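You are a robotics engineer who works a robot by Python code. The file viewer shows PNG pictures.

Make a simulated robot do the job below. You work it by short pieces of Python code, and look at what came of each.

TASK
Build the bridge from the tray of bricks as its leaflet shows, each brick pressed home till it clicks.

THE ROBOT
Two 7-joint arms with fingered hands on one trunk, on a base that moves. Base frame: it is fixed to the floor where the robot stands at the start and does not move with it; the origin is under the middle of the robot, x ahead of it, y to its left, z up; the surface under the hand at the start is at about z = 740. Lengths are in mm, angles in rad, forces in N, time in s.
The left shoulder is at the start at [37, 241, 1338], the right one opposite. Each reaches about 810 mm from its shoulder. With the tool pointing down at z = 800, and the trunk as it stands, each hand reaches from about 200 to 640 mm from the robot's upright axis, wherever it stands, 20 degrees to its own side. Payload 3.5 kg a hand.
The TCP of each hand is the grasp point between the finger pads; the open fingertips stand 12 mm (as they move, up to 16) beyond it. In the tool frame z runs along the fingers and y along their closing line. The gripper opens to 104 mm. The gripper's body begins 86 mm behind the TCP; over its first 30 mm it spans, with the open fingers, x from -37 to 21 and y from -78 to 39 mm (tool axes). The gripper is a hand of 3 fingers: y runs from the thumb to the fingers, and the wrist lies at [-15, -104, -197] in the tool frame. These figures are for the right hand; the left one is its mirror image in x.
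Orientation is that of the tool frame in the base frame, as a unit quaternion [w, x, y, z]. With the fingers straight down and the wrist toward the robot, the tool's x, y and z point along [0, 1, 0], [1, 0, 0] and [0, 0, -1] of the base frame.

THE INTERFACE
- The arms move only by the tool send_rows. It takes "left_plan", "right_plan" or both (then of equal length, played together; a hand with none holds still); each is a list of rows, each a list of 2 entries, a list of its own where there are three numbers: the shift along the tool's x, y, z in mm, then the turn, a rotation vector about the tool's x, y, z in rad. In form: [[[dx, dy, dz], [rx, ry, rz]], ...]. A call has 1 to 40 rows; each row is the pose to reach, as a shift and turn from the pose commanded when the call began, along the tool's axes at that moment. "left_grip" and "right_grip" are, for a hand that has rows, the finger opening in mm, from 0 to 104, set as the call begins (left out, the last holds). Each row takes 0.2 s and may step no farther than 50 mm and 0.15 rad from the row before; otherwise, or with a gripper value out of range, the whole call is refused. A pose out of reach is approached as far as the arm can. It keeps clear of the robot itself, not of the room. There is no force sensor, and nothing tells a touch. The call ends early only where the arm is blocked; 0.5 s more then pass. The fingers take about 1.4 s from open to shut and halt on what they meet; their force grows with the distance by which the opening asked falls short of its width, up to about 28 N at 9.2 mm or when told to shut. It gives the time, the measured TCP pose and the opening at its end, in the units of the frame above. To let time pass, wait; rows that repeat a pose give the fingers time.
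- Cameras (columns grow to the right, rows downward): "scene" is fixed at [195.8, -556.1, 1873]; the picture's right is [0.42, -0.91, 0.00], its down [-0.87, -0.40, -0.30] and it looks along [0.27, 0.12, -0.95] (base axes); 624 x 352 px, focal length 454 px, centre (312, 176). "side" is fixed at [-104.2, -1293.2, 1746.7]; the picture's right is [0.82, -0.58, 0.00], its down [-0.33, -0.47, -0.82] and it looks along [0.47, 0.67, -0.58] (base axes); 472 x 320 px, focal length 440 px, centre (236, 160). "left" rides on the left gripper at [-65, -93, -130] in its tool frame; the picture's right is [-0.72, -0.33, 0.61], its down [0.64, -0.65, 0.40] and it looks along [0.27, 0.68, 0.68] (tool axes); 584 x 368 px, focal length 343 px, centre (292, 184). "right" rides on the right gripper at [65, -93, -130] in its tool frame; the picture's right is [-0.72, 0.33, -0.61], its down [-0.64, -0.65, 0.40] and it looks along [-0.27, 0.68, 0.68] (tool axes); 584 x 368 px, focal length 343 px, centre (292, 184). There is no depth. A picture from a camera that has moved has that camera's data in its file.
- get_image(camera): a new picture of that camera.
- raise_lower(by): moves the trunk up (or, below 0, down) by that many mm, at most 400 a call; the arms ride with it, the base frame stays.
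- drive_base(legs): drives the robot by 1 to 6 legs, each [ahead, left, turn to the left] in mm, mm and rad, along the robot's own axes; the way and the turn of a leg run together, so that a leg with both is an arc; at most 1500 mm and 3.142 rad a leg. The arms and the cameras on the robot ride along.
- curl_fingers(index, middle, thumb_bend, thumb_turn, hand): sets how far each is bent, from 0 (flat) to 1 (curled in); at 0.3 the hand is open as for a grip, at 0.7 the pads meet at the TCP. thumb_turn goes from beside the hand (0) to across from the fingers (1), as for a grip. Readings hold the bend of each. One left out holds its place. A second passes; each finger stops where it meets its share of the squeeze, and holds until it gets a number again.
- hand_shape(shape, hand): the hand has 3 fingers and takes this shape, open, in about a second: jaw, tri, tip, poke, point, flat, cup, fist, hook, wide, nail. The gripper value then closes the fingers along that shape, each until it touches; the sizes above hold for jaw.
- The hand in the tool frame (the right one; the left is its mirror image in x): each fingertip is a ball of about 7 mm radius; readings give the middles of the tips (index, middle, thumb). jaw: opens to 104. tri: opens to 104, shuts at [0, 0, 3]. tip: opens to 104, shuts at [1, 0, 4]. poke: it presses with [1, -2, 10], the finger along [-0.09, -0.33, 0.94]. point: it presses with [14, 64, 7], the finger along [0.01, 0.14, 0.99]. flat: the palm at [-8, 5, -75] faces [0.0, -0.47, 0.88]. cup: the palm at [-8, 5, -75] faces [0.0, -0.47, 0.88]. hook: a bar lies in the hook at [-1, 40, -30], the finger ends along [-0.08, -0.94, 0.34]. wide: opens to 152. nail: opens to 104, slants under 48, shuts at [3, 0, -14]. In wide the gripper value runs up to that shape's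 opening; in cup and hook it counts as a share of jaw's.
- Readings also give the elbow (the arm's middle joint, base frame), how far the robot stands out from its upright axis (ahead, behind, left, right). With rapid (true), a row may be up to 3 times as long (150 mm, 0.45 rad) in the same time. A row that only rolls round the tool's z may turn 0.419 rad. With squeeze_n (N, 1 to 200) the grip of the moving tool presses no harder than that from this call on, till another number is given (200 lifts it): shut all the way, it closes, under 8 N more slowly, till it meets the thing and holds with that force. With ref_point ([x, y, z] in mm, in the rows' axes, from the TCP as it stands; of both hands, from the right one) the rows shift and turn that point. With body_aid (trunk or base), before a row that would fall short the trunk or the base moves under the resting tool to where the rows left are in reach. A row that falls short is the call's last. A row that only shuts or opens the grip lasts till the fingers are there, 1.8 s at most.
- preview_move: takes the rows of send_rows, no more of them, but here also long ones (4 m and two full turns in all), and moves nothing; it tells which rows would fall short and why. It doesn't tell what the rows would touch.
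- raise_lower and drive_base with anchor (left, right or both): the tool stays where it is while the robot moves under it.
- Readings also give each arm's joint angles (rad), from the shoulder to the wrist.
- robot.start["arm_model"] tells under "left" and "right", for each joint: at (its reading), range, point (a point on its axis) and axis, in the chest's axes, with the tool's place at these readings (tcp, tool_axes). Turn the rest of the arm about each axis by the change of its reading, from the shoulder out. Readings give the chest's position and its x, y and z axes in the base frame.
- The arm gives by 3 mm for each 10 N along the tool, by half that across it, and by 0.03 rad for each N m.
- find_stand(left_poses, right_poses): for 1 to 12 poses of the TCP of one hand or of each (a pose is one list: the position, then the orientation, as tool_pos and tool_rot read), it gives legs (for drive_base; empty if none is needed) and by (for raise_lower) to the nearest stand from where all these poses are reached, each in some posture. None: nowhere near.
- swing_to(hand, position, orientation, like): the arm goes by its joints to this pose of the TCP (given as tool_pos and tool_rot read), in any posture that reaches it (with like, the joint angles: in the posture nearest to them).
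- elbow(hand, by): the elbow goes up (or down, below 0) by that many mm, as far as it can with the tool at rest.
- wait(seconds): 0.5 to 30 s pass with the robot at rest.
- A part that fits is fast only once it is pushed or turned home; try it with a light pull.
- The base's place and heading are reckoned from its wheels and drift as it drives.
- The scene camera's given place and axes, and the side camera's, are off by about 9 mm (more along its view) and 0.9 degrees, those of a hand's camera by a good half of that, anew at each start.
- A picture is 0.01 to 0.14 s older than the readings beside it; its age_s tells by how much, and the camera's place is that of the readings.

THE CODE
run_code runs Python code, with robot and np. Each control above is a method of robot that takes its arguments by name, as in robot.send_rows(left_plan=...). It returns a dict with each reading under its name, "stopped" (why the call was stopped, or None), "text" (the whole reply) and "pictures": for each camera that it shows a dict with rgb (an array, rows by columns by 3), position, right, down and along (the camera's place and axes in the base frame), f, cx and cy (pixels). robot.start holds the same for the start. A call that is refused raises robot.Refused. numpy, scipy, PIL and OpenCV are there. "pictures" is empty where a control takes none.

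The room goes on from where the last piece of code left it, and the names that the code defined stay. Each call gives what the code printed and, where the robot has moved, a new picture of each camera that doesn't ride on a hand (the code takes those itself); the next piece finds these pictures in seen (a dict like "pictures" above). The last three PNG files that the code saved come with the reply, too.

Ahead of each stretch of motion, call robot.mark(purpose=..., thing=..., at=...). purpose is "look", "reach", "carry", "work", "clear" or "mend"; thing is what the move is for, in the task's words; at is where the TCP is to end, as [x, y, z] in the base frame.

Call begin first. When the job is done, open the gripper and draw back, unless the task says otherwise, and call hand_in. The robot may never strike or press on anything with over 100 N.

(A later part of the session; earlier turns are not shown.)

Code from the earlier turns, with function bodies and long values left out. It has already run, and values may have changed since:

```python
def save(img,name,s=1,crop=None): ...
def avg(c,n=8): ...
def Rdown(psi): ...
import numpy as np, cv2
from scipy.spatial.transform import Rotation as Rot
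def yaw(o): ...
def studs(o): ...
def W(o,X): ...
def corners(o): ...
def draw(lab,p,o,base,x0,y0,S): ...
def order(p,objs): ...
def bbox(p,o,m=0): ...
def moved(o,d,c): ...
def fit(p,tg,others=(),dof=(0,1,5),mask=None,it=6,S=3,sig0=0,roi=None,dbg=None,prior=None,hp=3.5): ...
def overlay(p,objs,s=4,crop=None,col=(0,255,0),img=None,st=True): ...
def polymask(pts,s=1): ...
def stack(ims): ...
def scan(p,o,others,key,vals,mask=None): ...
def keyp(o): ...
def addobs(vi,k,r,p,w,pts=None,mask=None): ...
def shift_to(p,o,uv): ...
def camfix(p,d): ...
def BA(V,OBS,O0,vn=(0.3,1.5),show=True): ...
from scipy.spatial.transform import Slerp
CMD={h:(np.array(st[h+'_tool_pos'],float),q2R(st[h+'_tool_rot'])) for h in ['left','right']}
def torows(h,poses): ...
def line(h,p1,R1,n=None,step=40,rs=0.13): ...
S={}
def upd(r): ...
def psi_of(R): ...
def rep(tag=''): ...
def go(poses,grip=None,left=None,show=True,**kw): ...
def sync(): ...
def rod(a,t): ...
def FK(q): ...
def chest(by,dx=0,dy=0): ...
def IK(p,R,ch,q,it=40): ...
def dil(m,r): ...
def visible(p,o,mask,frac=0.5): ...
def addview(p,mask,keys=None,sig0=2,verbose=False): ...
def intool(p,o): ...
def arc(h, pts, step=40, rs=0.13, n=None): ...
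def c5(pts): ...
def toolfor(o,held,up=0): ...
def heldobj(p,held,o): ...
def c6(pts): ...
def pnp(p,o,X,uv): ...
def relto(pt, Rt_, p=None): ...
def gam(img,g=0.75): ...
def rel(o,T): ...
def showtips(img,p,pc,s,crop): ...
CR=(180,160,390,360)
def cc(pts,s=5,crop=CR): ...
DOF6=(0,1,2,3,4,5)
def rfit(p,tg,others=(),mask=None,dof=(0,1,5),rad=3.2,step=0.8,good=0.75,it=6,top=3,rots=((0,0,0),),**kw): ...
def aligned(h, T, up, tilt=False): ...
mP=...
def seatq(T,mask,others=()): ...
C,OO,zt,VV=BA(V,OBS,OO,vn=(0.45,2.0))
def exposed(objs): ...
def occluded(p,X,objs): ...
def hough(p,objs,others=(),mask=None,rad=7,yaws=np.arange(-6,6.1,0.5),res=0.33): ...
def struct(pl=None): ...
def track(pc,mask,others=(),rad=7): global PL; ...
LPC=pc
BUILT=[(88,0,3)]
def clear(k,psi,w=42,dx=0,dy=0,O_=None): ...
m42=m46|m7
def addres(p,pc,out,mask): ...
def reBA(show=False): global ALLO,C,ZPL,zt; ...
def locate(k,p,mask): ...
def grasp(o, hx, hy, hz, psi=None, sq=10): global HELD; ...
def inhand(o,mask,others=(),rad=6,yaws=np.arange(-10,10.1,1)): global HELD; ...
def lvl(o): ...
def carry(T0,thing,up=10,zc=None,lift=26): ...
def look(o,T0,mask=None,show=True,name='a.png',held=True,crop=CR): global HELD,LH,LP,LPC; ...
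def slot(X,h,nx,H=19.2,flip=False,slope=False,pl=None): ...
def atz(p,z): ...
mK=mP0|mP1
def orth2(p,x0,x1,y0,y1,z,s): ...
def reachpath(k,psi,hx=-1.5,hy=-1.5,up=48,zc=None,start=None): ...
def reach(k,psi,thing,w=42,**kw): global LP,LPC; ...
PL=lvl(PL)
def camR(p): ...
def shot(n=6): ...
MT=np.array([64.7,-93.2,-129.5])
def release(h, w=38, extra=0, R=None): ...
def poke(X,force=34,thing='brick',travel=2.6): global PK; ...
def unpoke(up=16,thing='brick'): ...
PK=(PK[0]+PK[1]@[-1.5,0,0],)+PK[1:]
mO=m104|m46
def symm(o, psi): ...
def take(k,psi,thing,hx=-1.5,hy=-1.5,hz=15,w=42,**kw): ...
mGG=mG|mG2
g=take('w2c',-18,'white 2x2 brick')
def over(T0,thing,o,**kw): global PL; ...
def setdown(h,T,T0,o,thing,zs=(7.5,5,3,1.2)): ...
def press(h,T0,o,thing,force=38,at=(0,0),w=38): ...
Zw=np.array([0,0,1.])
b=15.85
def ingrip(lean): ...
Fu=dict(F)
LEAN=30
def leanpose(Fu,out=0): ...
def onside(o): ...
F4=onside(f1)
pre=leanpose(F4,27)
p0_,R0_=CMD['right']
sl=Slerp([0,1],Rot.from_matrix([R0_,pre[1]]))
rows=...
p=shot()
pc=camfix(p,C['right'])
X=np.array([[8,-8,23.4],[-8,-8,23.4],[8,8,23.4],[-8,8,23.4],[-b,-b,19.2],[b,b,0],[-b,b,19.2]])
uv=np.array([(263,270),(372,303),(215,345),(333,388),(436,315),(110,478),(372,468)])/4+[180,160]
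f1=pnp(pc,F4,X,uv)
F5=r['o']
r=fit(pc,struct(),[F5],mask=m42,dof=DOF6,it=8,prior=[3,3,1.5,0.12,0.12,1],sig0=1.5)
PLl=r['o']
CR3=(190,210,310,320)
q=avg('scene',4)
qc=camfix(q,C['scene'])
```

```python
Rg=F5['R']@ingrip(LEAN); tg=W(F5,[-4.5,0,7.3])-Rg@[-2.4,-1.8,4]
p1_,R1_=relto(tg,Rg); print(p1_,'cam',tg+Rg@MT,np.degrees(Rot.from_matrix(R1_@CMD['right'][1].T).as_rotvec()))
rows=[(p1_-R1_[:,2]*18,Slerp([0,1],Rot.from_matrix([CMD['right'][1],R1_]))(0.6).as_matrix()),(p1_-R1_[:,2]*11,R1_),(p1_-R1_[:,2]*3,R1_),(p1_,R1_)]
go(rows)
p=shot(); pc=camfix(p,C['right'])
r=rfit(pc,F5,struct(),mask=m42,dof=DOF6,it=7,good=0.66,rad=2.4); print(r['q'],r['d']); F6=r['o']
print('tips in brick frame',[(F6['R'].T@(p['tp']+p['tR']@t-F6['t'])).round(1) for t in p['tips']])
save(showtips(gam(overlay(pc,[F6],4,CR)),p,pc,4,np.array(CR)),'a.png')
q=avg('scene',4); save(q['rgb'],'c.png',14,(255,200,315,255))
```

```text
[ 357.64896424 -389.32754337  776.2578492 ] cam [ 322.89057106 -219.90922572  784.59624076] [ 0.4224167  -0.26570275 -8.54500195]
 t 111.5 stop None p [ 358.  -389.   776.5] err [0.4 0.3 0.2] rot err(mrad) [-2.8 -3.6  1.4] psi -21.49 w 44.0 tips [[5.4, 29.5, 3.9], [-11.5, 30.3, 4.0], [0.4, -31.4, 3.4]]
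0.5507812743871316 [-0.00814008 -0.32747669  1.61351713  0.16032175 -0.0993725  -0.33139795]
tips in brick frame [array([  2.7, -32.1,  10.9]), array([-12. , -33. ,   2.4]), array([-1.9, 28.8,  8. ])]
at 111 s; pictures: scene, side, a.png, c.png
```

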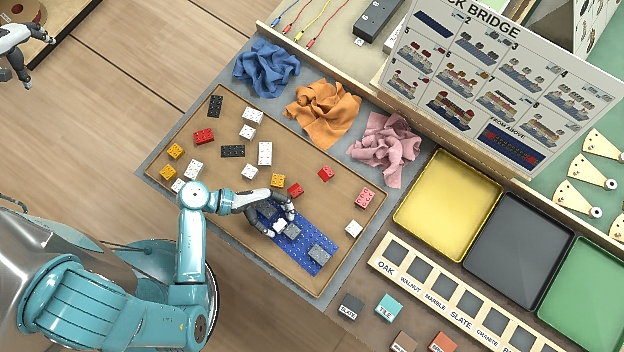

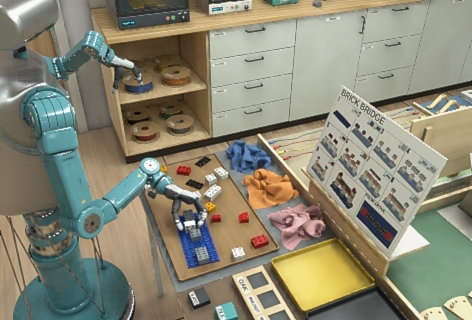

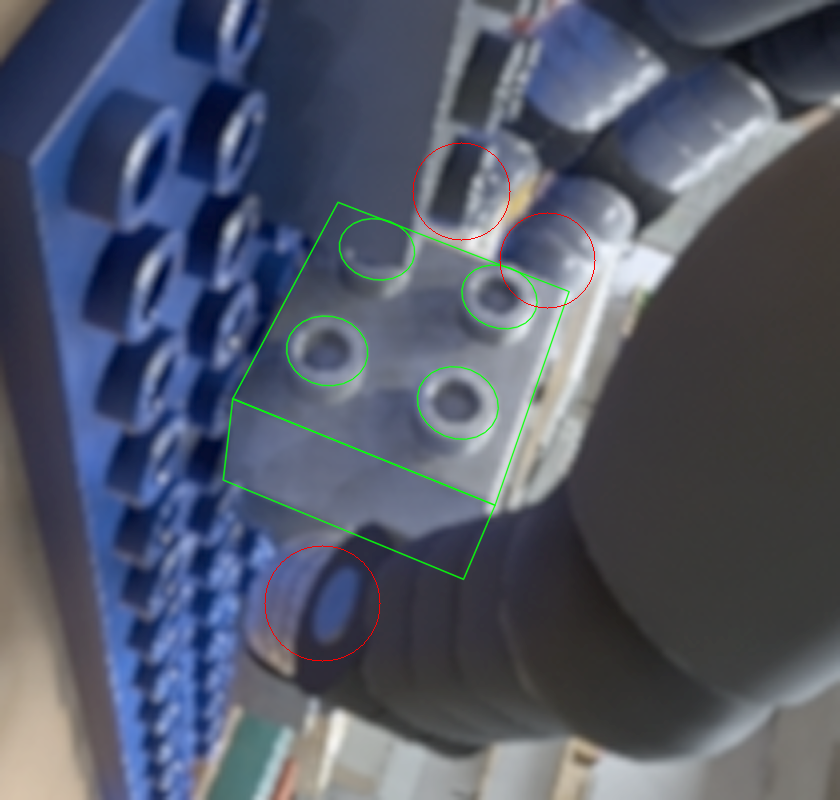

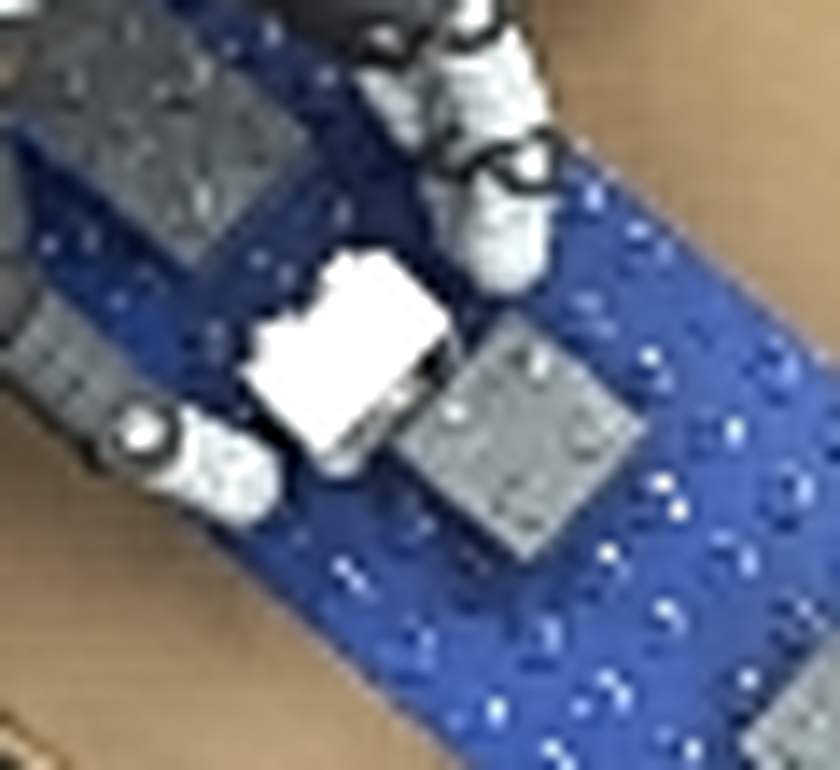

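```python
p0_,R0_=CMD['right']; p1_=p0_+F6['R']@[2.0,-0.8,0.9]
go([(p1_,R0_)]*5,grip=0,squeeze_n=7.5)
p=shot(); p=shot(); pc=camfix(p,C['right']); print(p['sd'])
r=rfit(pc,F6,struct(),mask=mGG,dof=DOF6,it=7,good=0.6,rad=4); print(r['q'],r['d']); F7=r['o']; HELD=intool(p,F7)
print('tips in brick frame',[(F7['R'].T@(p['tp']+p['tR']@t-F7['t'])).round(1) for t in p['tips']])
save(showtips(gam(overlay(pc,[F7],4,CR)),p,pc,4,np.array(CR)),'a.png')
q=avg('scene',4); save(q['rgb'],'c.png',14,(255,200,315,255))
```

```text
t 113.1 stop None p [ 359.4 -388.4  774.8] err [0.7 0.4 0.5] rot err(mrad) [-4.2 -4.6  2.2] psi -21.44 w 16.3 tips [[5.7, 15.7, 5.3], [-10.9, 16.4, 3.6], [0.9, -20.8, 3.9]]
5.09164355840994
0.5289198353504189 [-0.52264658 -4.82828802  0.42046392  0.75024337  0.75561464  0.06839923]
tips in brick frame [array([  4.7, -17.8,  16.9]), array([-10.7, -17.8,  10.5]), array([ 1.7, 18.9, 15.4])]
at 113 s; pictures: scene, side, a.png, c.png
```

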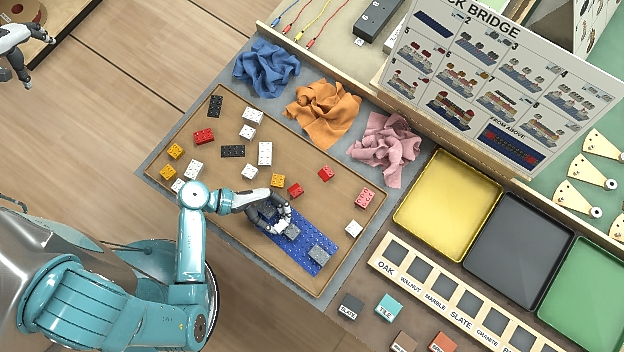

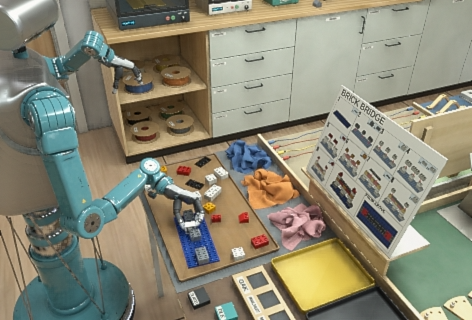

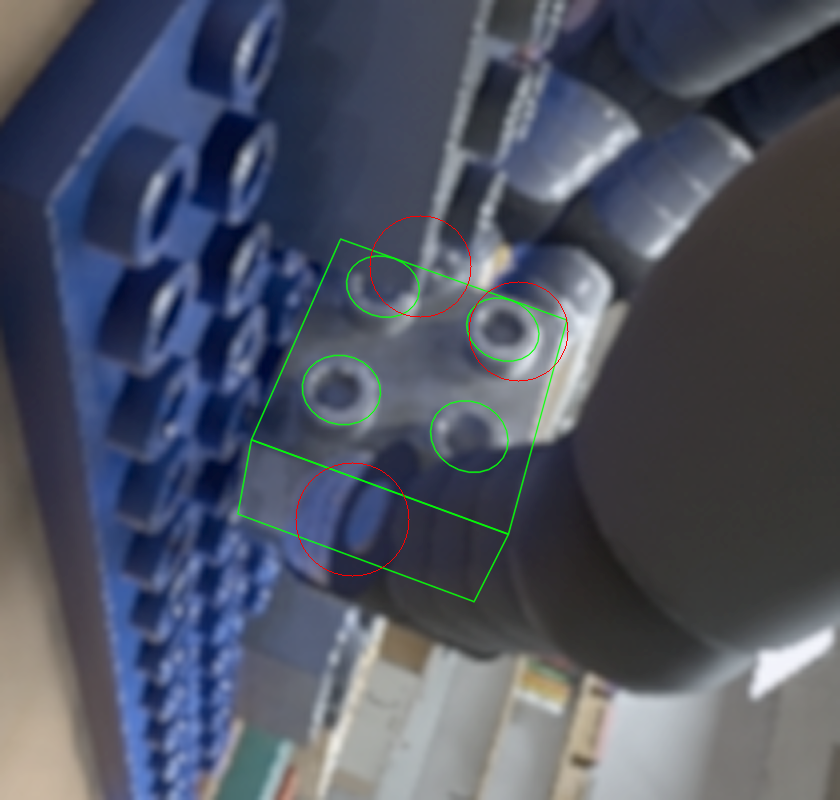

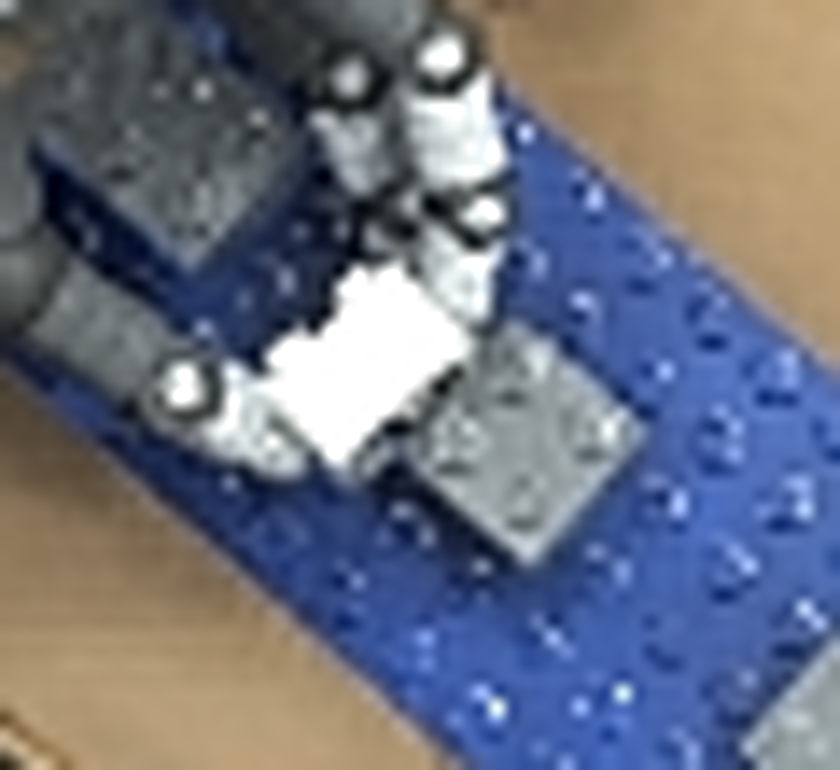

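```python
PL=lvl(PL); PL['t'][2]=zt
Tt=slot(0,19.2,2); cb=HELD[0]+HELD[1]@[0,0,9.6]
p0_,R0_=CMD['right']; Rp=Tt['R']@HELD[1].T; c0=p0_+R0_@cb; c1=W(Tt,[0,0,9.6+15])
sl=Slerp([0,1],Rot.from_matrix([R0_,Rp]))
def bp(c,s): R=sl(s).as_matrix(); return (c-R@cb,R)
path=arc('right',[bp(c0+PL['R']@[3,0,14],0),bp(atz(c0,806),0.1),bp(atz((c0+c1)/2,815),0.55),bp(atz(c1,807),0.95),bp(c1,1)])
print(len(path),robot.preview_move(right_plan=torows('right',path))['text'].split('\n')[0],Rp.round(2))
robot.mark(purpose='mend',thing='white 2x2 brick',at=path[-1][0].tolist())
go(path); print(S['right_elbow'],S['right_joint angles'])
h,T=look(g,(0,19.2,2),mask=mGG)
save(gam(overlay(LPC,struct(),2)),'b.png')
```

```text
14 every row is in reach [[ 0.3   0.94  0.17]
 [ 0.83 -0.34  0.44]
 [ 0.48  0.01 -0.88]]
 t 116.4 stop None p [ 355.1 -422.4  807.2] err [-0.7 -0.9  0.2] rot err(mrad) [ 2.6 -0.7 -3.1] psi -20.26 w 17.3 tips [[6.2, 15.7, 3.8], [-12.0, 15.8, 3.6], [-1.1, -19.9, 3.0]]
[-16.7, -345.1, 920.7] [-0.246, 0.29, 0.721, 2.005, 0.995, -1.229, 0.012]
held hough 0.48 (np.float64(-0.3), np.float64(-0.3), -1.0, 3) q 0.82 [-7.27 -2.77 16.38] [  1.2 -28.4  -1.5] sd 3.1
plate hough 0.42 (np.float64(-1.0), np.float64(-4.0), -0.5, 46) q 0.74 [ 353.6 -423.4  748.1] 72.6 [ 0.004 -0.005  1.   ]
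q 0.87 rel (array([ 3.58,  0.41, 16.48]), array([ 0.43,  0.06, -0.98]))
at 116 s; pictures: scene, side, a.png, b.png
```

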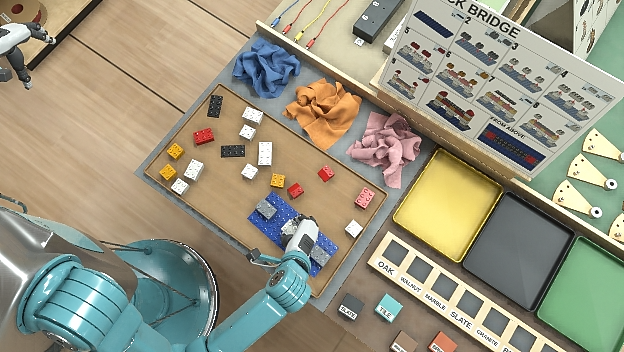

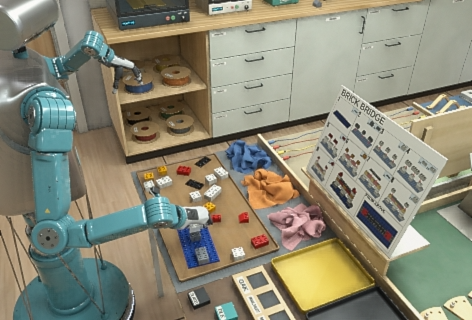

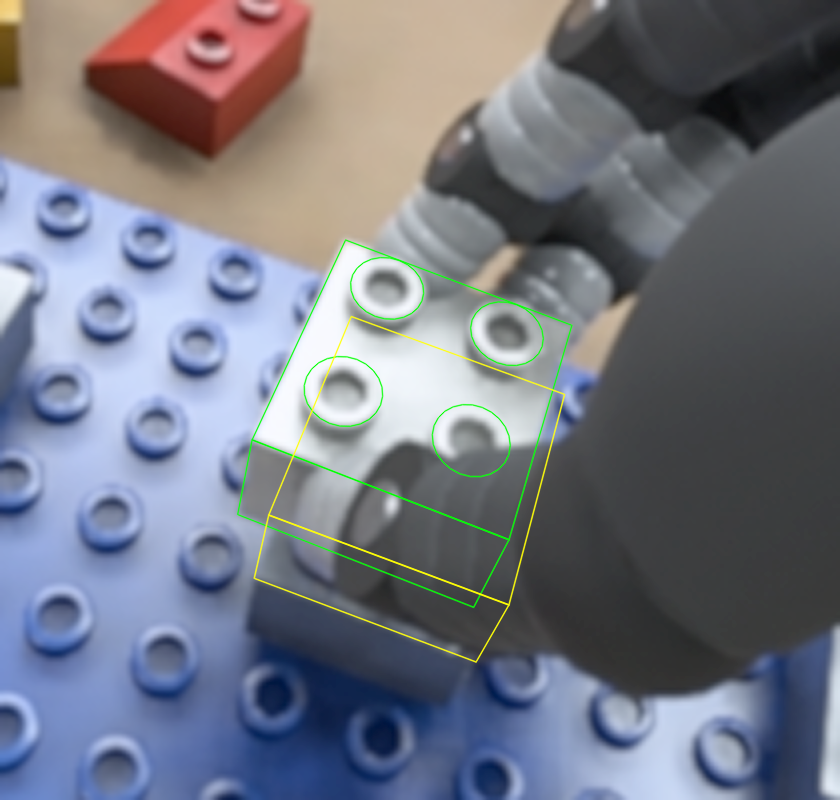

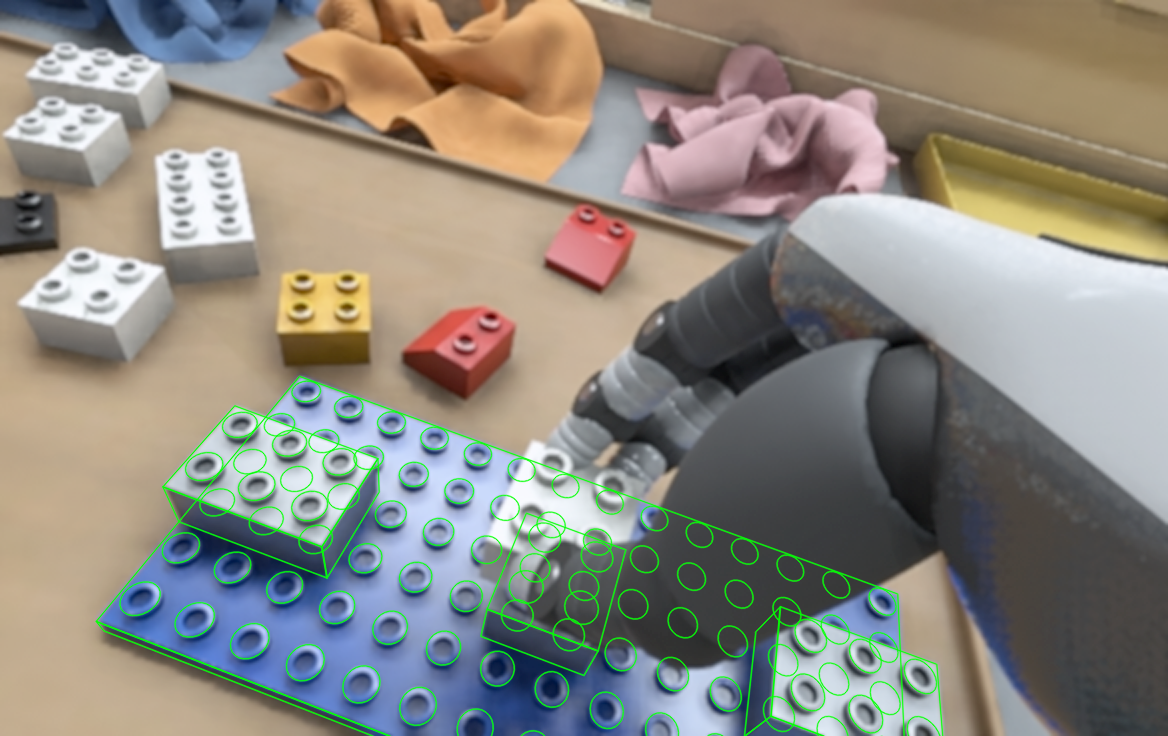

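```python
def setdown(h,T,T0,o,thing,mask=None,tilt=False,purpose='work'):
    mask=mGG if mask is None else mask
    robot.mark(purpose=purpose,thing=thing,at=aligned(h,T,0)[0].tolist())
    d,a=rel(h,T)
    if d[2]>7.5:
        zs=[(d[2]+6)/2+0.5,6.6,5.8]
        go([aligned(h,T,z,tilt) for z in zs]); h,T=look(o,T0,mask=mask,name='b.png')
    for k in range(3):
        d,a=rel(h,T)
        go([aligned(h,T,z,tilt) for z in ([] if d[2]>5 else [5.6+1.5])+[4.8,3,1.4]] if d[2]>5 else [(CMD['right'][0]+[0,0,4],CMD['right'][1])]+[(aligned(h,T,d[2])[0]+[0,0,z],aligned(h,T,d[2])[1]) for z in [3.5,1.5,-0.3]])
        h,T=look(o,T0,mask=mask,name='b.png'); d,a=rel(h,T)
        e=np.hypot(*d[:2])+abs(np.radians(a[2]))*T['nx']*4
        if e<0.95 or (d[2]<2.9 and e<1.5): return h,T
    raise Exception('not on the studs')
T0=(0,19.2,2)
h,T=setdown(h,T,T0,g,'white 2x2 brick',purpose='mend')
```

```text
t 117.4 stop None p [ 355.6 -425.7  796.4] err [ 0.4 -0.7  0.1] rot err(mrad) [-1.2  0.3  2.1] psi -18.98 w 17.3 tips [[6.2, 15.7, 3.8], [-12.0, 15.8, 3.6], [-1.1, -19.9, 3.0]]
held hough 0.5 (np.float64(0.0), np.float64(0.0), 0.0, 3) q 0.84 [-7.16 -2.92 16.35] [  1.5 -28.2  -1.7] sd 3.3
plate hough 0.47 (np.float64(-1.0), np.float64(0.0), 0.0, 44) q 0.75 [ 352.4 -423.4  748.2] 72.6 [ 0.004 -0.005  1.   ]
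q 0.87 rel (array([0.95, 0.73, 5.53]), array([ 0.91, -0.2 ,  0.42]))
 t 118.2 stop None p [ 355.7 -426.3  793.2] err [ 0.1 -0.2  1.1] rot err(mrad) [-0.1 -2.   0.3] psi -19.5 w 17.3 tips [[6.2, 15.7, 3.8], [-12.0, 15.8, 3.6], [-1.1, -19.9, 3.0]]
held hough 0.49 (np.float64(0.3), np.float64(0.0), -1.0, 3) q 0.87 [-6.23 -3.79 15.51] [  2.1 -27.   -1.6] sd 2.4
plate hough 0.48 (np.float64(0.3), np.float64(0.7), 0.0, 44) q 0.75 [ 353.  -422.8  747.5] 72.65 [ 0.006 -0.004  1.   ]
q 0.87 rel (array([ 0.22, -0.2 ,  3.2 ]), array([ 0.75, -0.93, -0.14]))
at 118 s; pictures: scene, side, b.png
```

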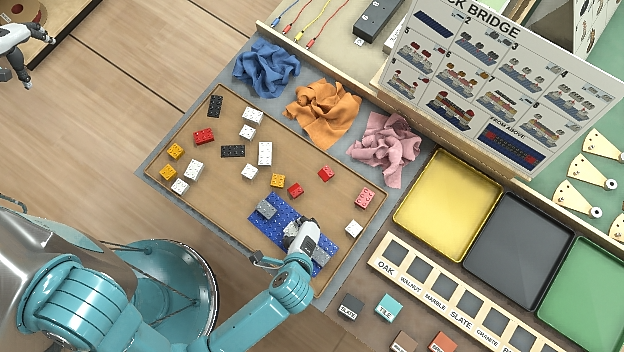

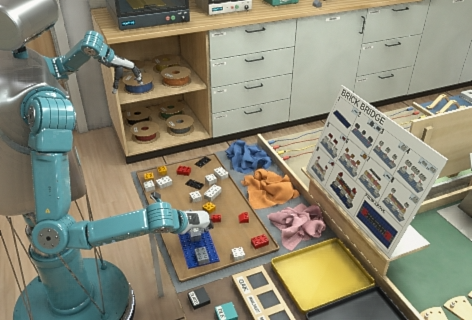

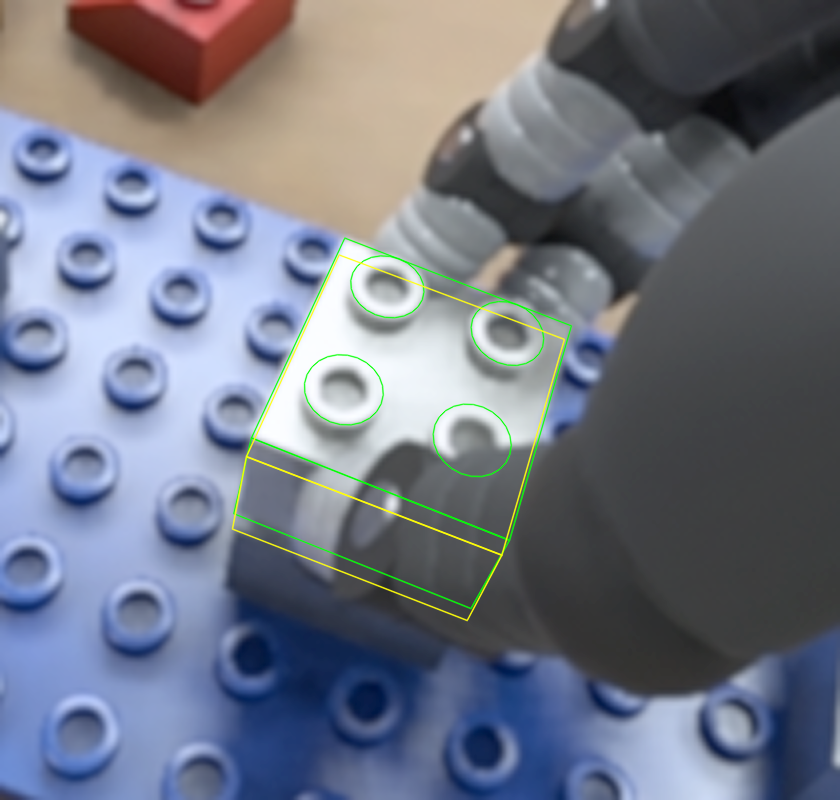

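```python
def release(h,w=44,extra=0,R=None,check=None):
    # opens, rises straight till the fingertips clear the studs, then drifts to where the index starts its press
    p0_,R0_=CMD['right']; R1_=R0_ if R is None else R; off=p0_-S['p']; top=h['t'][2]+h['H']+4.2
    c=atz(h['t']-R1_@[1.3,5,0]+np.r_[off[:2],0],top+28+extra); up=-R0_[:,2]; dz=(top+18-p0_[2])/up[2]
    rows=[(p0_+up*1,R0_),(p0_+up*2,R0_),(p0_+up*dz*0.5,R0_),(p0_+up*dz,R0_)]
    n=max(1,int(np.ceil(Rot.from_matrix(R1_@R0_.T).magnitude()/0.13))); sl=Slerp([0,1],Rot.from_matrix([R0_,R1_])); a=rows[-1][0]
    rows+=[(atz(a+(c-a)*s,a[2]+(c[2]-a[2])*s**0.5),sl(s).as_matrix()) for s in np.arange(1,n+1)/n]
    pv=robot.preview_move(right_plan=torows('right',rows))['text']
    if not pv.startswith('every row'): print(pv); raise Exception('reach')
    go(rows,grip=w)
def onstuds(o,T0,mask,name='c.png'):
    h,T=look(o,T0,mask=mask,held=False,name=name); d,a=rel(h,T)
    assert np.abs(d[:2]).max()<1.5 and -1<d[2]<4.3 and np.abs(a).max()<4, 'not on the studs'
    return h,T
def pokeshape():
    r=robot.hand_shape(shape='poke',hand='right'); upd(r); print('poke tip',S['right_fingertips'][0])
release(h,R=Rdown(yaw(PL)-90))
h,T=onstuds(g,T0,m42,'b.png')
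pokeshape()
h,T=onstuds(g,T0,mK)
```

```text
t 121.2 stop None p [ 348.  -423.5  827.1] err [-0.1 -0.4 -0.6] rot err(mrad) [ 0. -0. -1.] psi -17.41 w 44.7 tips [[5.8, 28.8, 4.2], [-11.9, 29.2, 3.7], [0.2, -29.9, 3.2]]
plate hough 0.42 (np.float64(-1.0), np.float64(1.0), -0.5, 48) q 0.71 [ 352.1 -421.8  747.1] 72.66 [0.012 0.001 1.   ]
q 0.89 rel (array([ 0.17, -0.13,  3.14]), array([ 0.06, -0.16, -0.24]))
poke tip [1.5, 4.8, 3.7]
plate hough 0.44 (np.float64(1.0), np.float64(-1.0), -0.5, 48) q 0.69 [ 352.7 -422.4  748.4] 72.67 [ 0.009 -0.     1.   ]
q 0.9 rel (array([ 0.14, -0.03,  3.23]), array([ 0.21, -0.19, -0.1 ]))
at 123 s; pictures: scene, side, b.png, c.png
```

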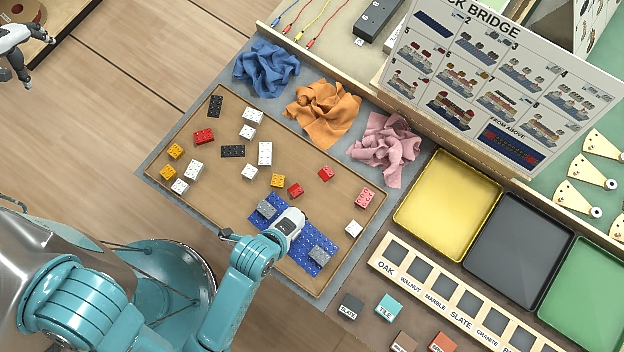

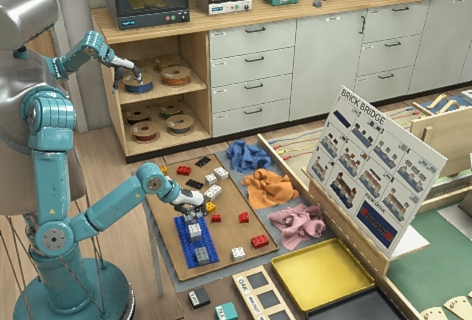

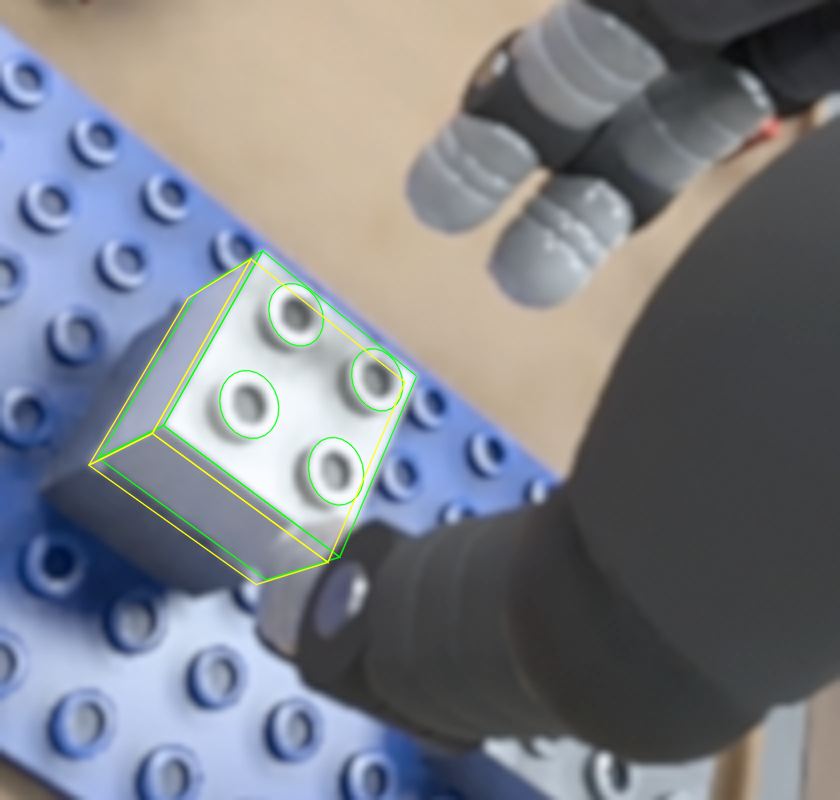

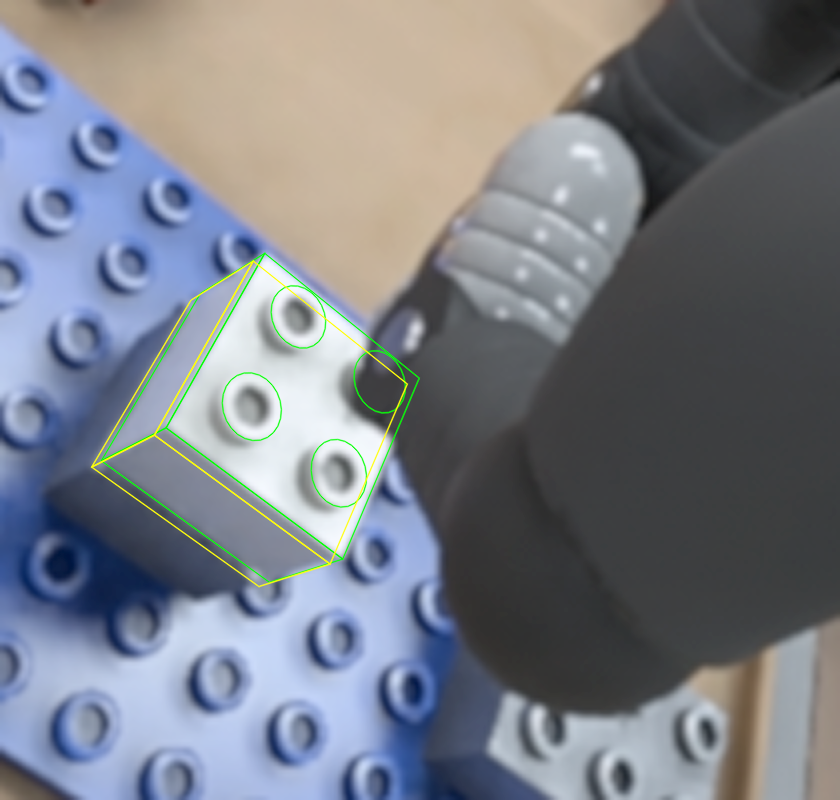

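```python
def poke(X,force=36,thing='brick',travel=3):
    global PK
    p0_,R0_=CMD['right']; off=p0_-S['p']; off[2]=0
    tip=np.array(S['right_fingertips'][0])*[0.5,0.85,0.5]+[0.8,0.7,2.2]; L=tip[1]+4.5
    c=X-R0_@tip+off; robot.mark(purpose='work',thing=thing,at=(c+R0_@[0,L,10]).tolist())
    dep=6+travel+0.3*force
    pr=[(0,0,-7),(0,0,-1),(-0.3,L*0.3,3.5),(-0.8,L*0.7,8),(-1.3,L,12.5),(-1.5,L,(12.5+dep)/2),(-1.5,L-0.06*(force-15),dep)]
    go([(c+R0_@v,R0_) for v in pr]); print('press force about',round((S['p'][2]-CMD['right'][0][2])/0.3),'N')
    PK=(c,R0_,travel,L)
def unpoke(up=18,thing='brick'):
    c,R0_,tr,L=PK; robot.mark(purpose='clear',thing=thing,at=(c+[0,0,up]).tolist())
    go([(c+R0_@v,R0_) for v in [(-1.5,L-0.5,11+tr),(-1,L-4.5,7+tr),(-0.5,L-9,3+tr),(0,L-13,-1.5+tr),(0,L-14,-up)]])
    r=robot.hand_shape(shape='jaw',hand='right'); upd(r)
def presshome(T,T0,o,thing,force=36,at=(0,0),zc=None):
    zc=zc or (7 if (T['nx']%2==0 and not T['slope']) else 4.2+6.1)
    poke(W(T,[at[0],at[1],T['H']+3+zc]),force,thing)
    h,T=look(o,T0,mask=mP,held=False); seatq(T,mP,struct()[1:]); print(intool(LP,h)[0].round(1))
    return h,T
h,T=presshome(T,T0,g,'white 2x2 brick')
```

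```text
t 124.7 stop None p [ 357.2 -427.4  799.6] err [ 1.6 -0.3 12.1] rot err(mrad) [ -6.1 -11.9   1.8] psi -17.24 w 0.0 tips [[3.1, -6.2, 1.0], [-8.8, -3.4, -47.6], [5.5, -3.8, -40.5]]
press force about 40 N
plate hough 0.48 (np.float64(-0.3), np.float64(-0.3), -0.5, 42) q 0.7 [ 352.  -422.7  747.9] 72.67 [0.007 0.002 1.   ]
q 0.82 rel (array([-0.43, -0.68, -0.64]), array([-1.07,  0.97, -0.26]))
as seated q 0.77 shift only 0.816 [ 0.07 -0.06 -0.46]
[ 2.9 -4.4 27.2]
at 125 s; pictures: scene, side, a.png
```

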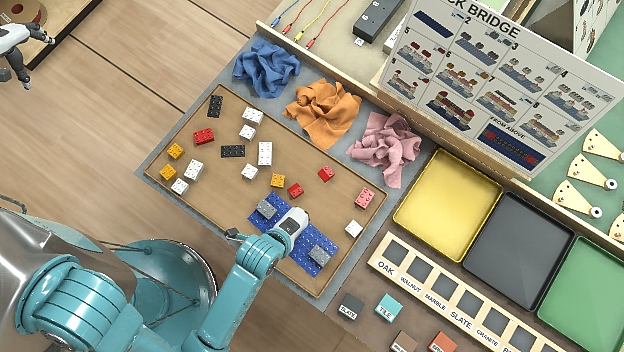

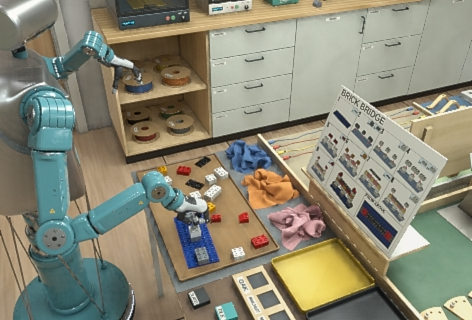

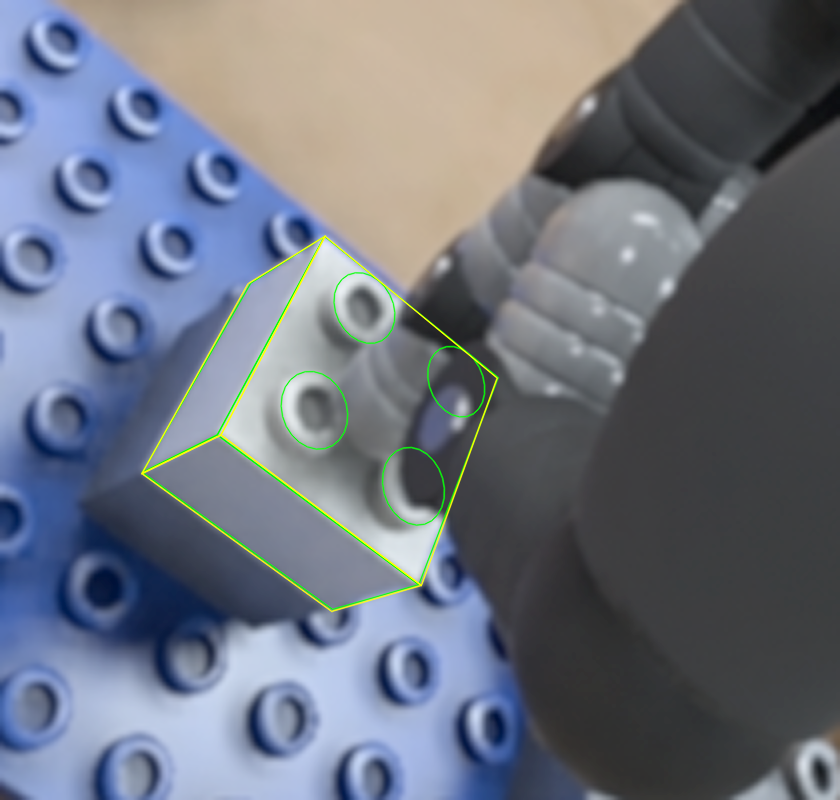

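```python
def done(T0,o,thing,up=18):
    unpoke(up,thing=thing)
    h,T=look(o,T0,mask=mO,held=False,name='c.png'); seatq(T,mO,struct()[1:]); d,a=rel(h,T)
    assert np.abs(d).max()<1.2 and np.abs(a).max()<1.5,'not home'
    BUILT.append(T0)
done(T0,g,'white 2x2 brick')
g=take('w2d',-18,'white 2x2 brick',hz=15.5)
T0=(-80,19.2,2)
h,T=over(T0,'white 2x2 brick',g,up=6.5)
```

```text
t 126.2 stop None p [ 343.9 -421.9  825.8] err [ 0.  -0.   0.5] rot err(mrad) [-1.6 -1.2  1.8] psi -17.25 w 0.0 tips [[2.5, 1.5, 4.0], [-8.8, -3.4, -47.6], [6.0, -3.1, -41.1]]
plate hough 0.44 (np.float64(1.3), np.float64(-2.6), -0.5, 44) q 0.68 [ 353.1 -424.8  748.4] 72.83 [ 0.013 -0.     1.   ]
q 0.95 rel (array([-0.08,  0.02, -0.04]), array([-0.38,  1.15, -0.57]))
as seated q 0.874 shift only 0.937 [0.58 0.56 0.55]
 t 130.9 stop None p [ 423.1 -561.1  797.2] err [-0.8 -0.6  1.5] rot err(mrad) [-4.   2.1  4.8] psi -17.73 w 42.4 tips [[5.8, 26.1, 4.2], [-9.5, 28.7, 4.1], [-0.3, -29.9, 2.5]]
w2d hough 0.54 (np.float64(-1.3), np.float64(2.3), -1.0, 3) q 0.93 [ 420.2 -558.5  748.5] 70.8
w2d hough 0.54 (np.float64(-1.3), np.float64(2.3), -1.0, 3) q 0.93 [ 420.2 -558.5  748.6] 70.8
 t 132.1 stop None p [ 424.2 -558.1  762.7] err [ 0.6 -0.4  1.2] rot err(mrad) [-4.4 -0.7  6.7] psi -19.12 w 41.9 tips [[6.1, 27.5, 3.7], [-11.0, 27.5, 4.4], [-0.5, -29.1, 2.7]]
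 t 133.2 stop None p [ 423.6 -557.5  763.1] err [0.  0.2 1.6] rot err(mrad) [-6.1 -1.8  6.7] psi -19.12 w 20.9 tips [[6.2, 15.4, 4.8], [-10.5, 15.2, 4.7], [-0.2, -24.0, 3.0]]
held hough 0.42 (np.float64(-1.3), np.float64(-1.0), 0.0, 3) q 0.9 [-2.69 -4.26 15.61] [ 0.2 -0.4 -0.1] sd 5.1
 t 134.8 stop None p [ 333.8 -497.9  795.7] err [-0.6  2.   0.3] rot err(mrad) [ 0.8 -4.4  2.2] psi -17.15 w 19.6 tips [[6.2, 13.7, 3.3], [-10.9, 16.6, 3.8], [-0.8, -20.6, 3.4]]
held hough 0.4 (np.float64(0.7), np.float64(0.0), -1.0, 3) q 0.88 [-2.86 -3.52 15.6 ] [-0.4 -1.4 -0.4] sd 3.3
plate hough 0.47 (np.float64(0.3), np.float64(3.0), -0.5, 51) q 0.72 [ 353.8 -421.8  747.4] 72.45 [ 0.003 -0.001  1.   ]
q 0.9 rel (array([-0.85, -0.32,  7.47]), array([-0.63,  1.61,  0.79]))
at 135 s; pictures: scene, side, c.png, b.png, a.png
```

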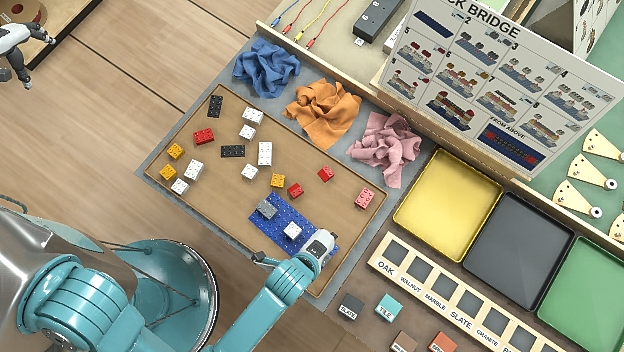

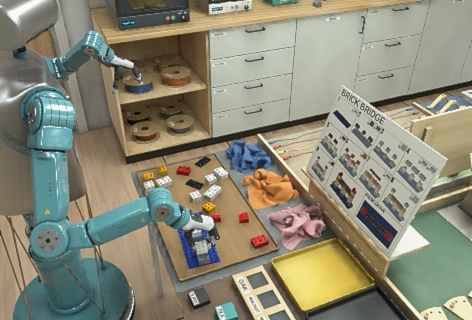

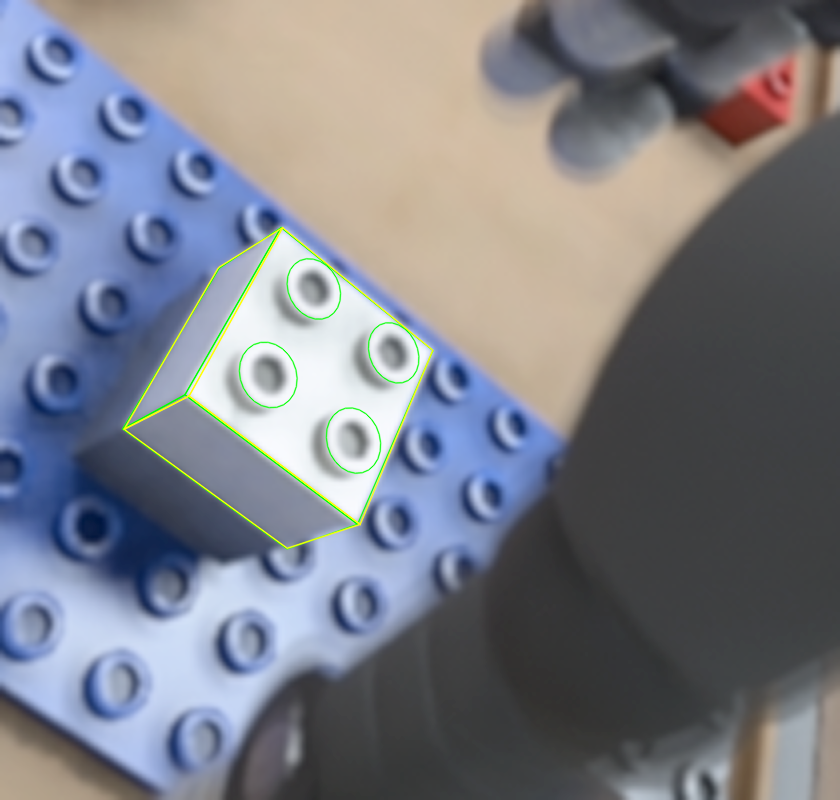

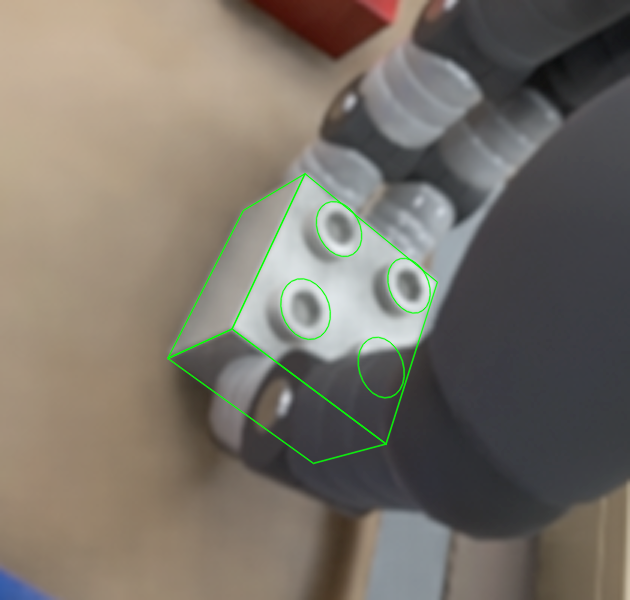

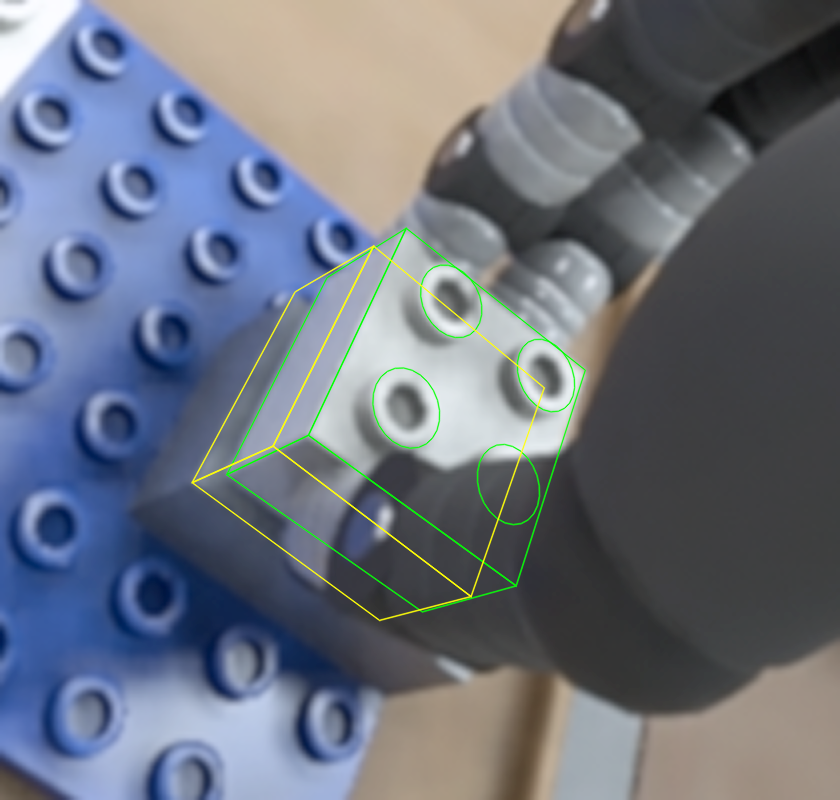

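```python
def fitit(h,T,T0,o,thing,force=36,w=44,at=(0,0),zc=None,mask=None):
    h,T=setdown(h,T,T0,o,thing,mask=mask)
    release(h,w=w)
    h,T=onstuds(o,T0,m42,'c.png')
    pokeshape()
    h,T=onstuds(o,T0,mK)
    return presshome(T,T0,o,thing,force,at,zc)
h,T=fitit(h,T,T0,g,'white 2x2 brick')
```

```text
t 135.7 stop None p [ 334.6 -496.5  791.2] err [0.3 2.6 1.9] rot err(mrad) [ 0.7 -4.4  1.5] psi -17.98 w 19.7 tips [[6.2, 13.7, 3.3], [-11.1, 16.4, 3.6], [-0.2, -22.0, 3.1]]
held hough 0.41 (np.float64(-0.3), np.float64(-0.3), -1.0, 3) q 0.87 [-2.28 -4.18 14.7 ] [-0.8 -0.3 -0.3] sd 4.9
plate hough 0.46 (np.float64(0.7), np.float64(-1.6), 0.0, 50) q 0.72 [ 354.9 -423.7  747. ] 72.43 [-0.001 -0.001  1.   ]
q 0.9 rel (array([1.3 , 1.04, 4.49]), array([-0.89,  0.02,  0.04]))
 t 136.8 stop None p [ 335.5 -500.4  791.4] err [0.6 0.2 2.4] rot err(mrad) [ 0.7 -4.4  2.2] psi -17.98 w 19.7 tips [[6.2, 13.7, 3.3], [-11.1, 16.4, 3.6], [-0.2, -22.0, 3.1]]
held hough 0.4 (np.float64(0.3), np.float64(-0.3), -1.0, 3) q 0.9 [-2.72 -3.75 15.24] [-0.1 -0.4 -0.3] sd 4.9
plate hough 0.46 (np.float64(-1.6), np.float64(0.7), 0.0, 50) q 0.72 [ 353.4 -423.2  747.7] 72.42 [ 0.001 -0.001  1.   ]
q 0.9 rel (array([-1.76, -2.16,  2.82]), array([-0.63,  0.37,  0.11]))
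 t 137.8 stop None p [ 333.1 -498.8  792.6] err [-0.3 -0.5  3.9] rot err(mrad) [-2.1 -4.   4. ] psi -17.98 w 17.7 tips [[6.6, 14.2, 5.1], [-10.7, 16.1, 4.1], [-0.2, -22.0, 3.1]]
held hough 0.42 (np.float64(-0.3), np.float64(0.3), -1.0, 3) q 0.89 [-2.33 -4.09 15.19] [-0.6 -0.1 -1.3] sd 5.2
plate hough 0.46 (np.float64(-0.7), np.float64(-0.3), 0.0, 50) q 0.72 [ 353.3 -423.8  747.1] 72.41 [ 0.002 -0.003  1.   ]
q 0.9 rel (array([-0.18,  0.91,  3.38]), array([-0.99,  0.2 ,  1.06]))
Traceback (most recent call last):
  File "code79", line 9, in <module>
    h,T=fitit(h,T,T0,g,'white 2x2 brick')
        ~~~~~^^^^^^^^^^^^^^^^^^^^^^^^^^^^
  File "code79", line 3, in fitit
    h,T=setdown(h,T,T0,o,thing,mask=mask)
        ~~~~~~~^^^^^^^^^^^^^^^^^^^^^^^^^^
  File "code75", line 15, in setdown
    raise Exception('not on the studs')
Exception: not on the studs
at 138 s; pictures: scene, side, b.png
```

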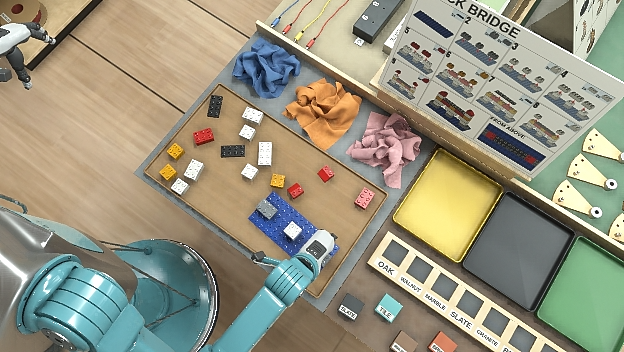

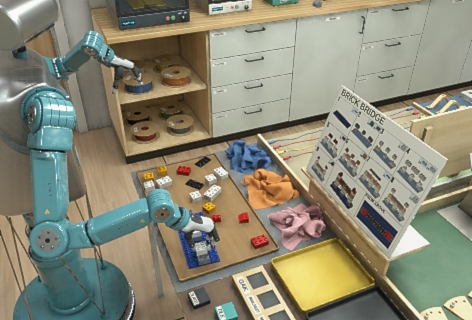

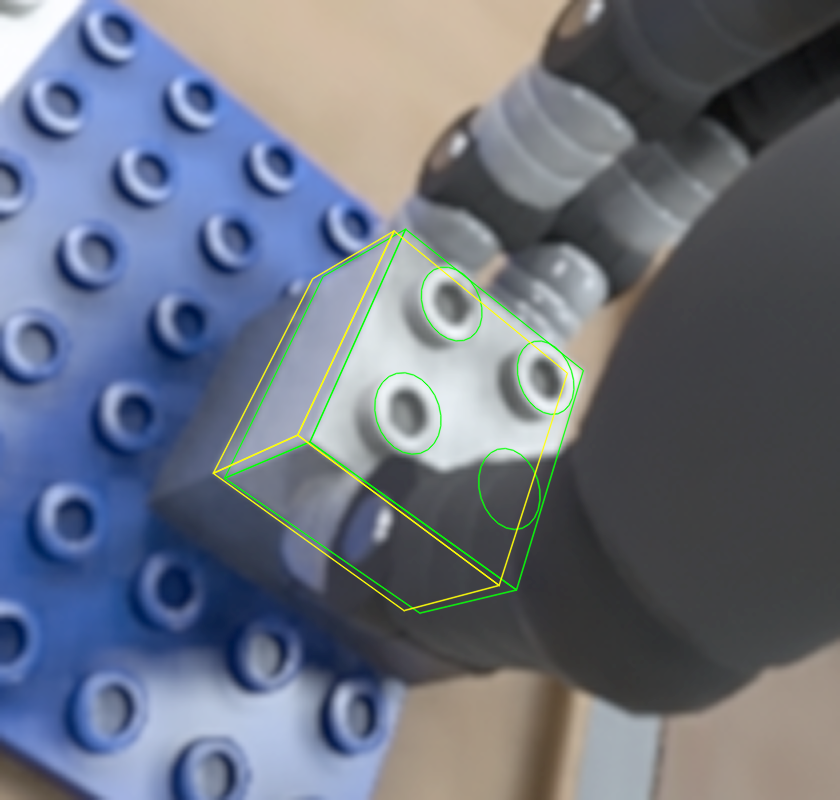

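```python
def atheight(h,T,z):
    # slides the measured pose along the line of sight to a known height over the seat
    v=W(h,[0,0,h['H']])-LPC['position']; q=dict(h); q['t']=h['t']+v*(z-rel(h,T)[0][2])/(v@T['R'][:,2]); return q
print(rel(atheight(h,T,3.3),T))
release(h,w=44)
h,T=onstuds(g,T0,m42,'c.png'); print(rel(atheight(h,T,3.2),T))
```

```text
(array([-3.17, -3.43,  3.3 ]), array([-0.63,  1.61,  0.79]))
 t 141.1 stop None p [ 325.5 -498.1  832.2] err [0.  0.  0.5] rot err(mrad) [-0.4 -2.8  4. ] psi -17.98 w 40.8 tips [[5.7, 29.3, 4.4], [-10.4, 29.0, 3.6], [-0.3, -30.4, 2.6]]
plate hough 0.44 (np.float64(-1.0), np.float64(0.3), 0.0, 56) q 0.74 [ 352.6 -423.8  747.3] 72.37 [-0.001 -0.005  1.   ]
q 0.93 rel (array([0.32, 1.74, 3.24]), array([-0.67,  0.21,  1.8 ]))
Traceback (most recent call last):
  File "code80", line 7, in <module>
    h,T=onstuds(g,T0,m42,'c.png'); print(rel(atheight(h,T,3.2),T))
        ~~~~~~~^^^^^^^^^^^^^^^^^^
  File "code76", line 14, in onstuds
    assert np.abs(d[:2]).max()<1.5 and -1<d[2]<4.3 and np.abs(a).max()<4, 'not on the studs'
           ^^^^^^^^^^^^^^^^^^^^^^^^^^^^^^^^^^^^^^^^^^^^^^^^^^^^^^^^^^^^^
AssertionError: not on the studs
at 141 s; pictures: scene, side, c.png
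```

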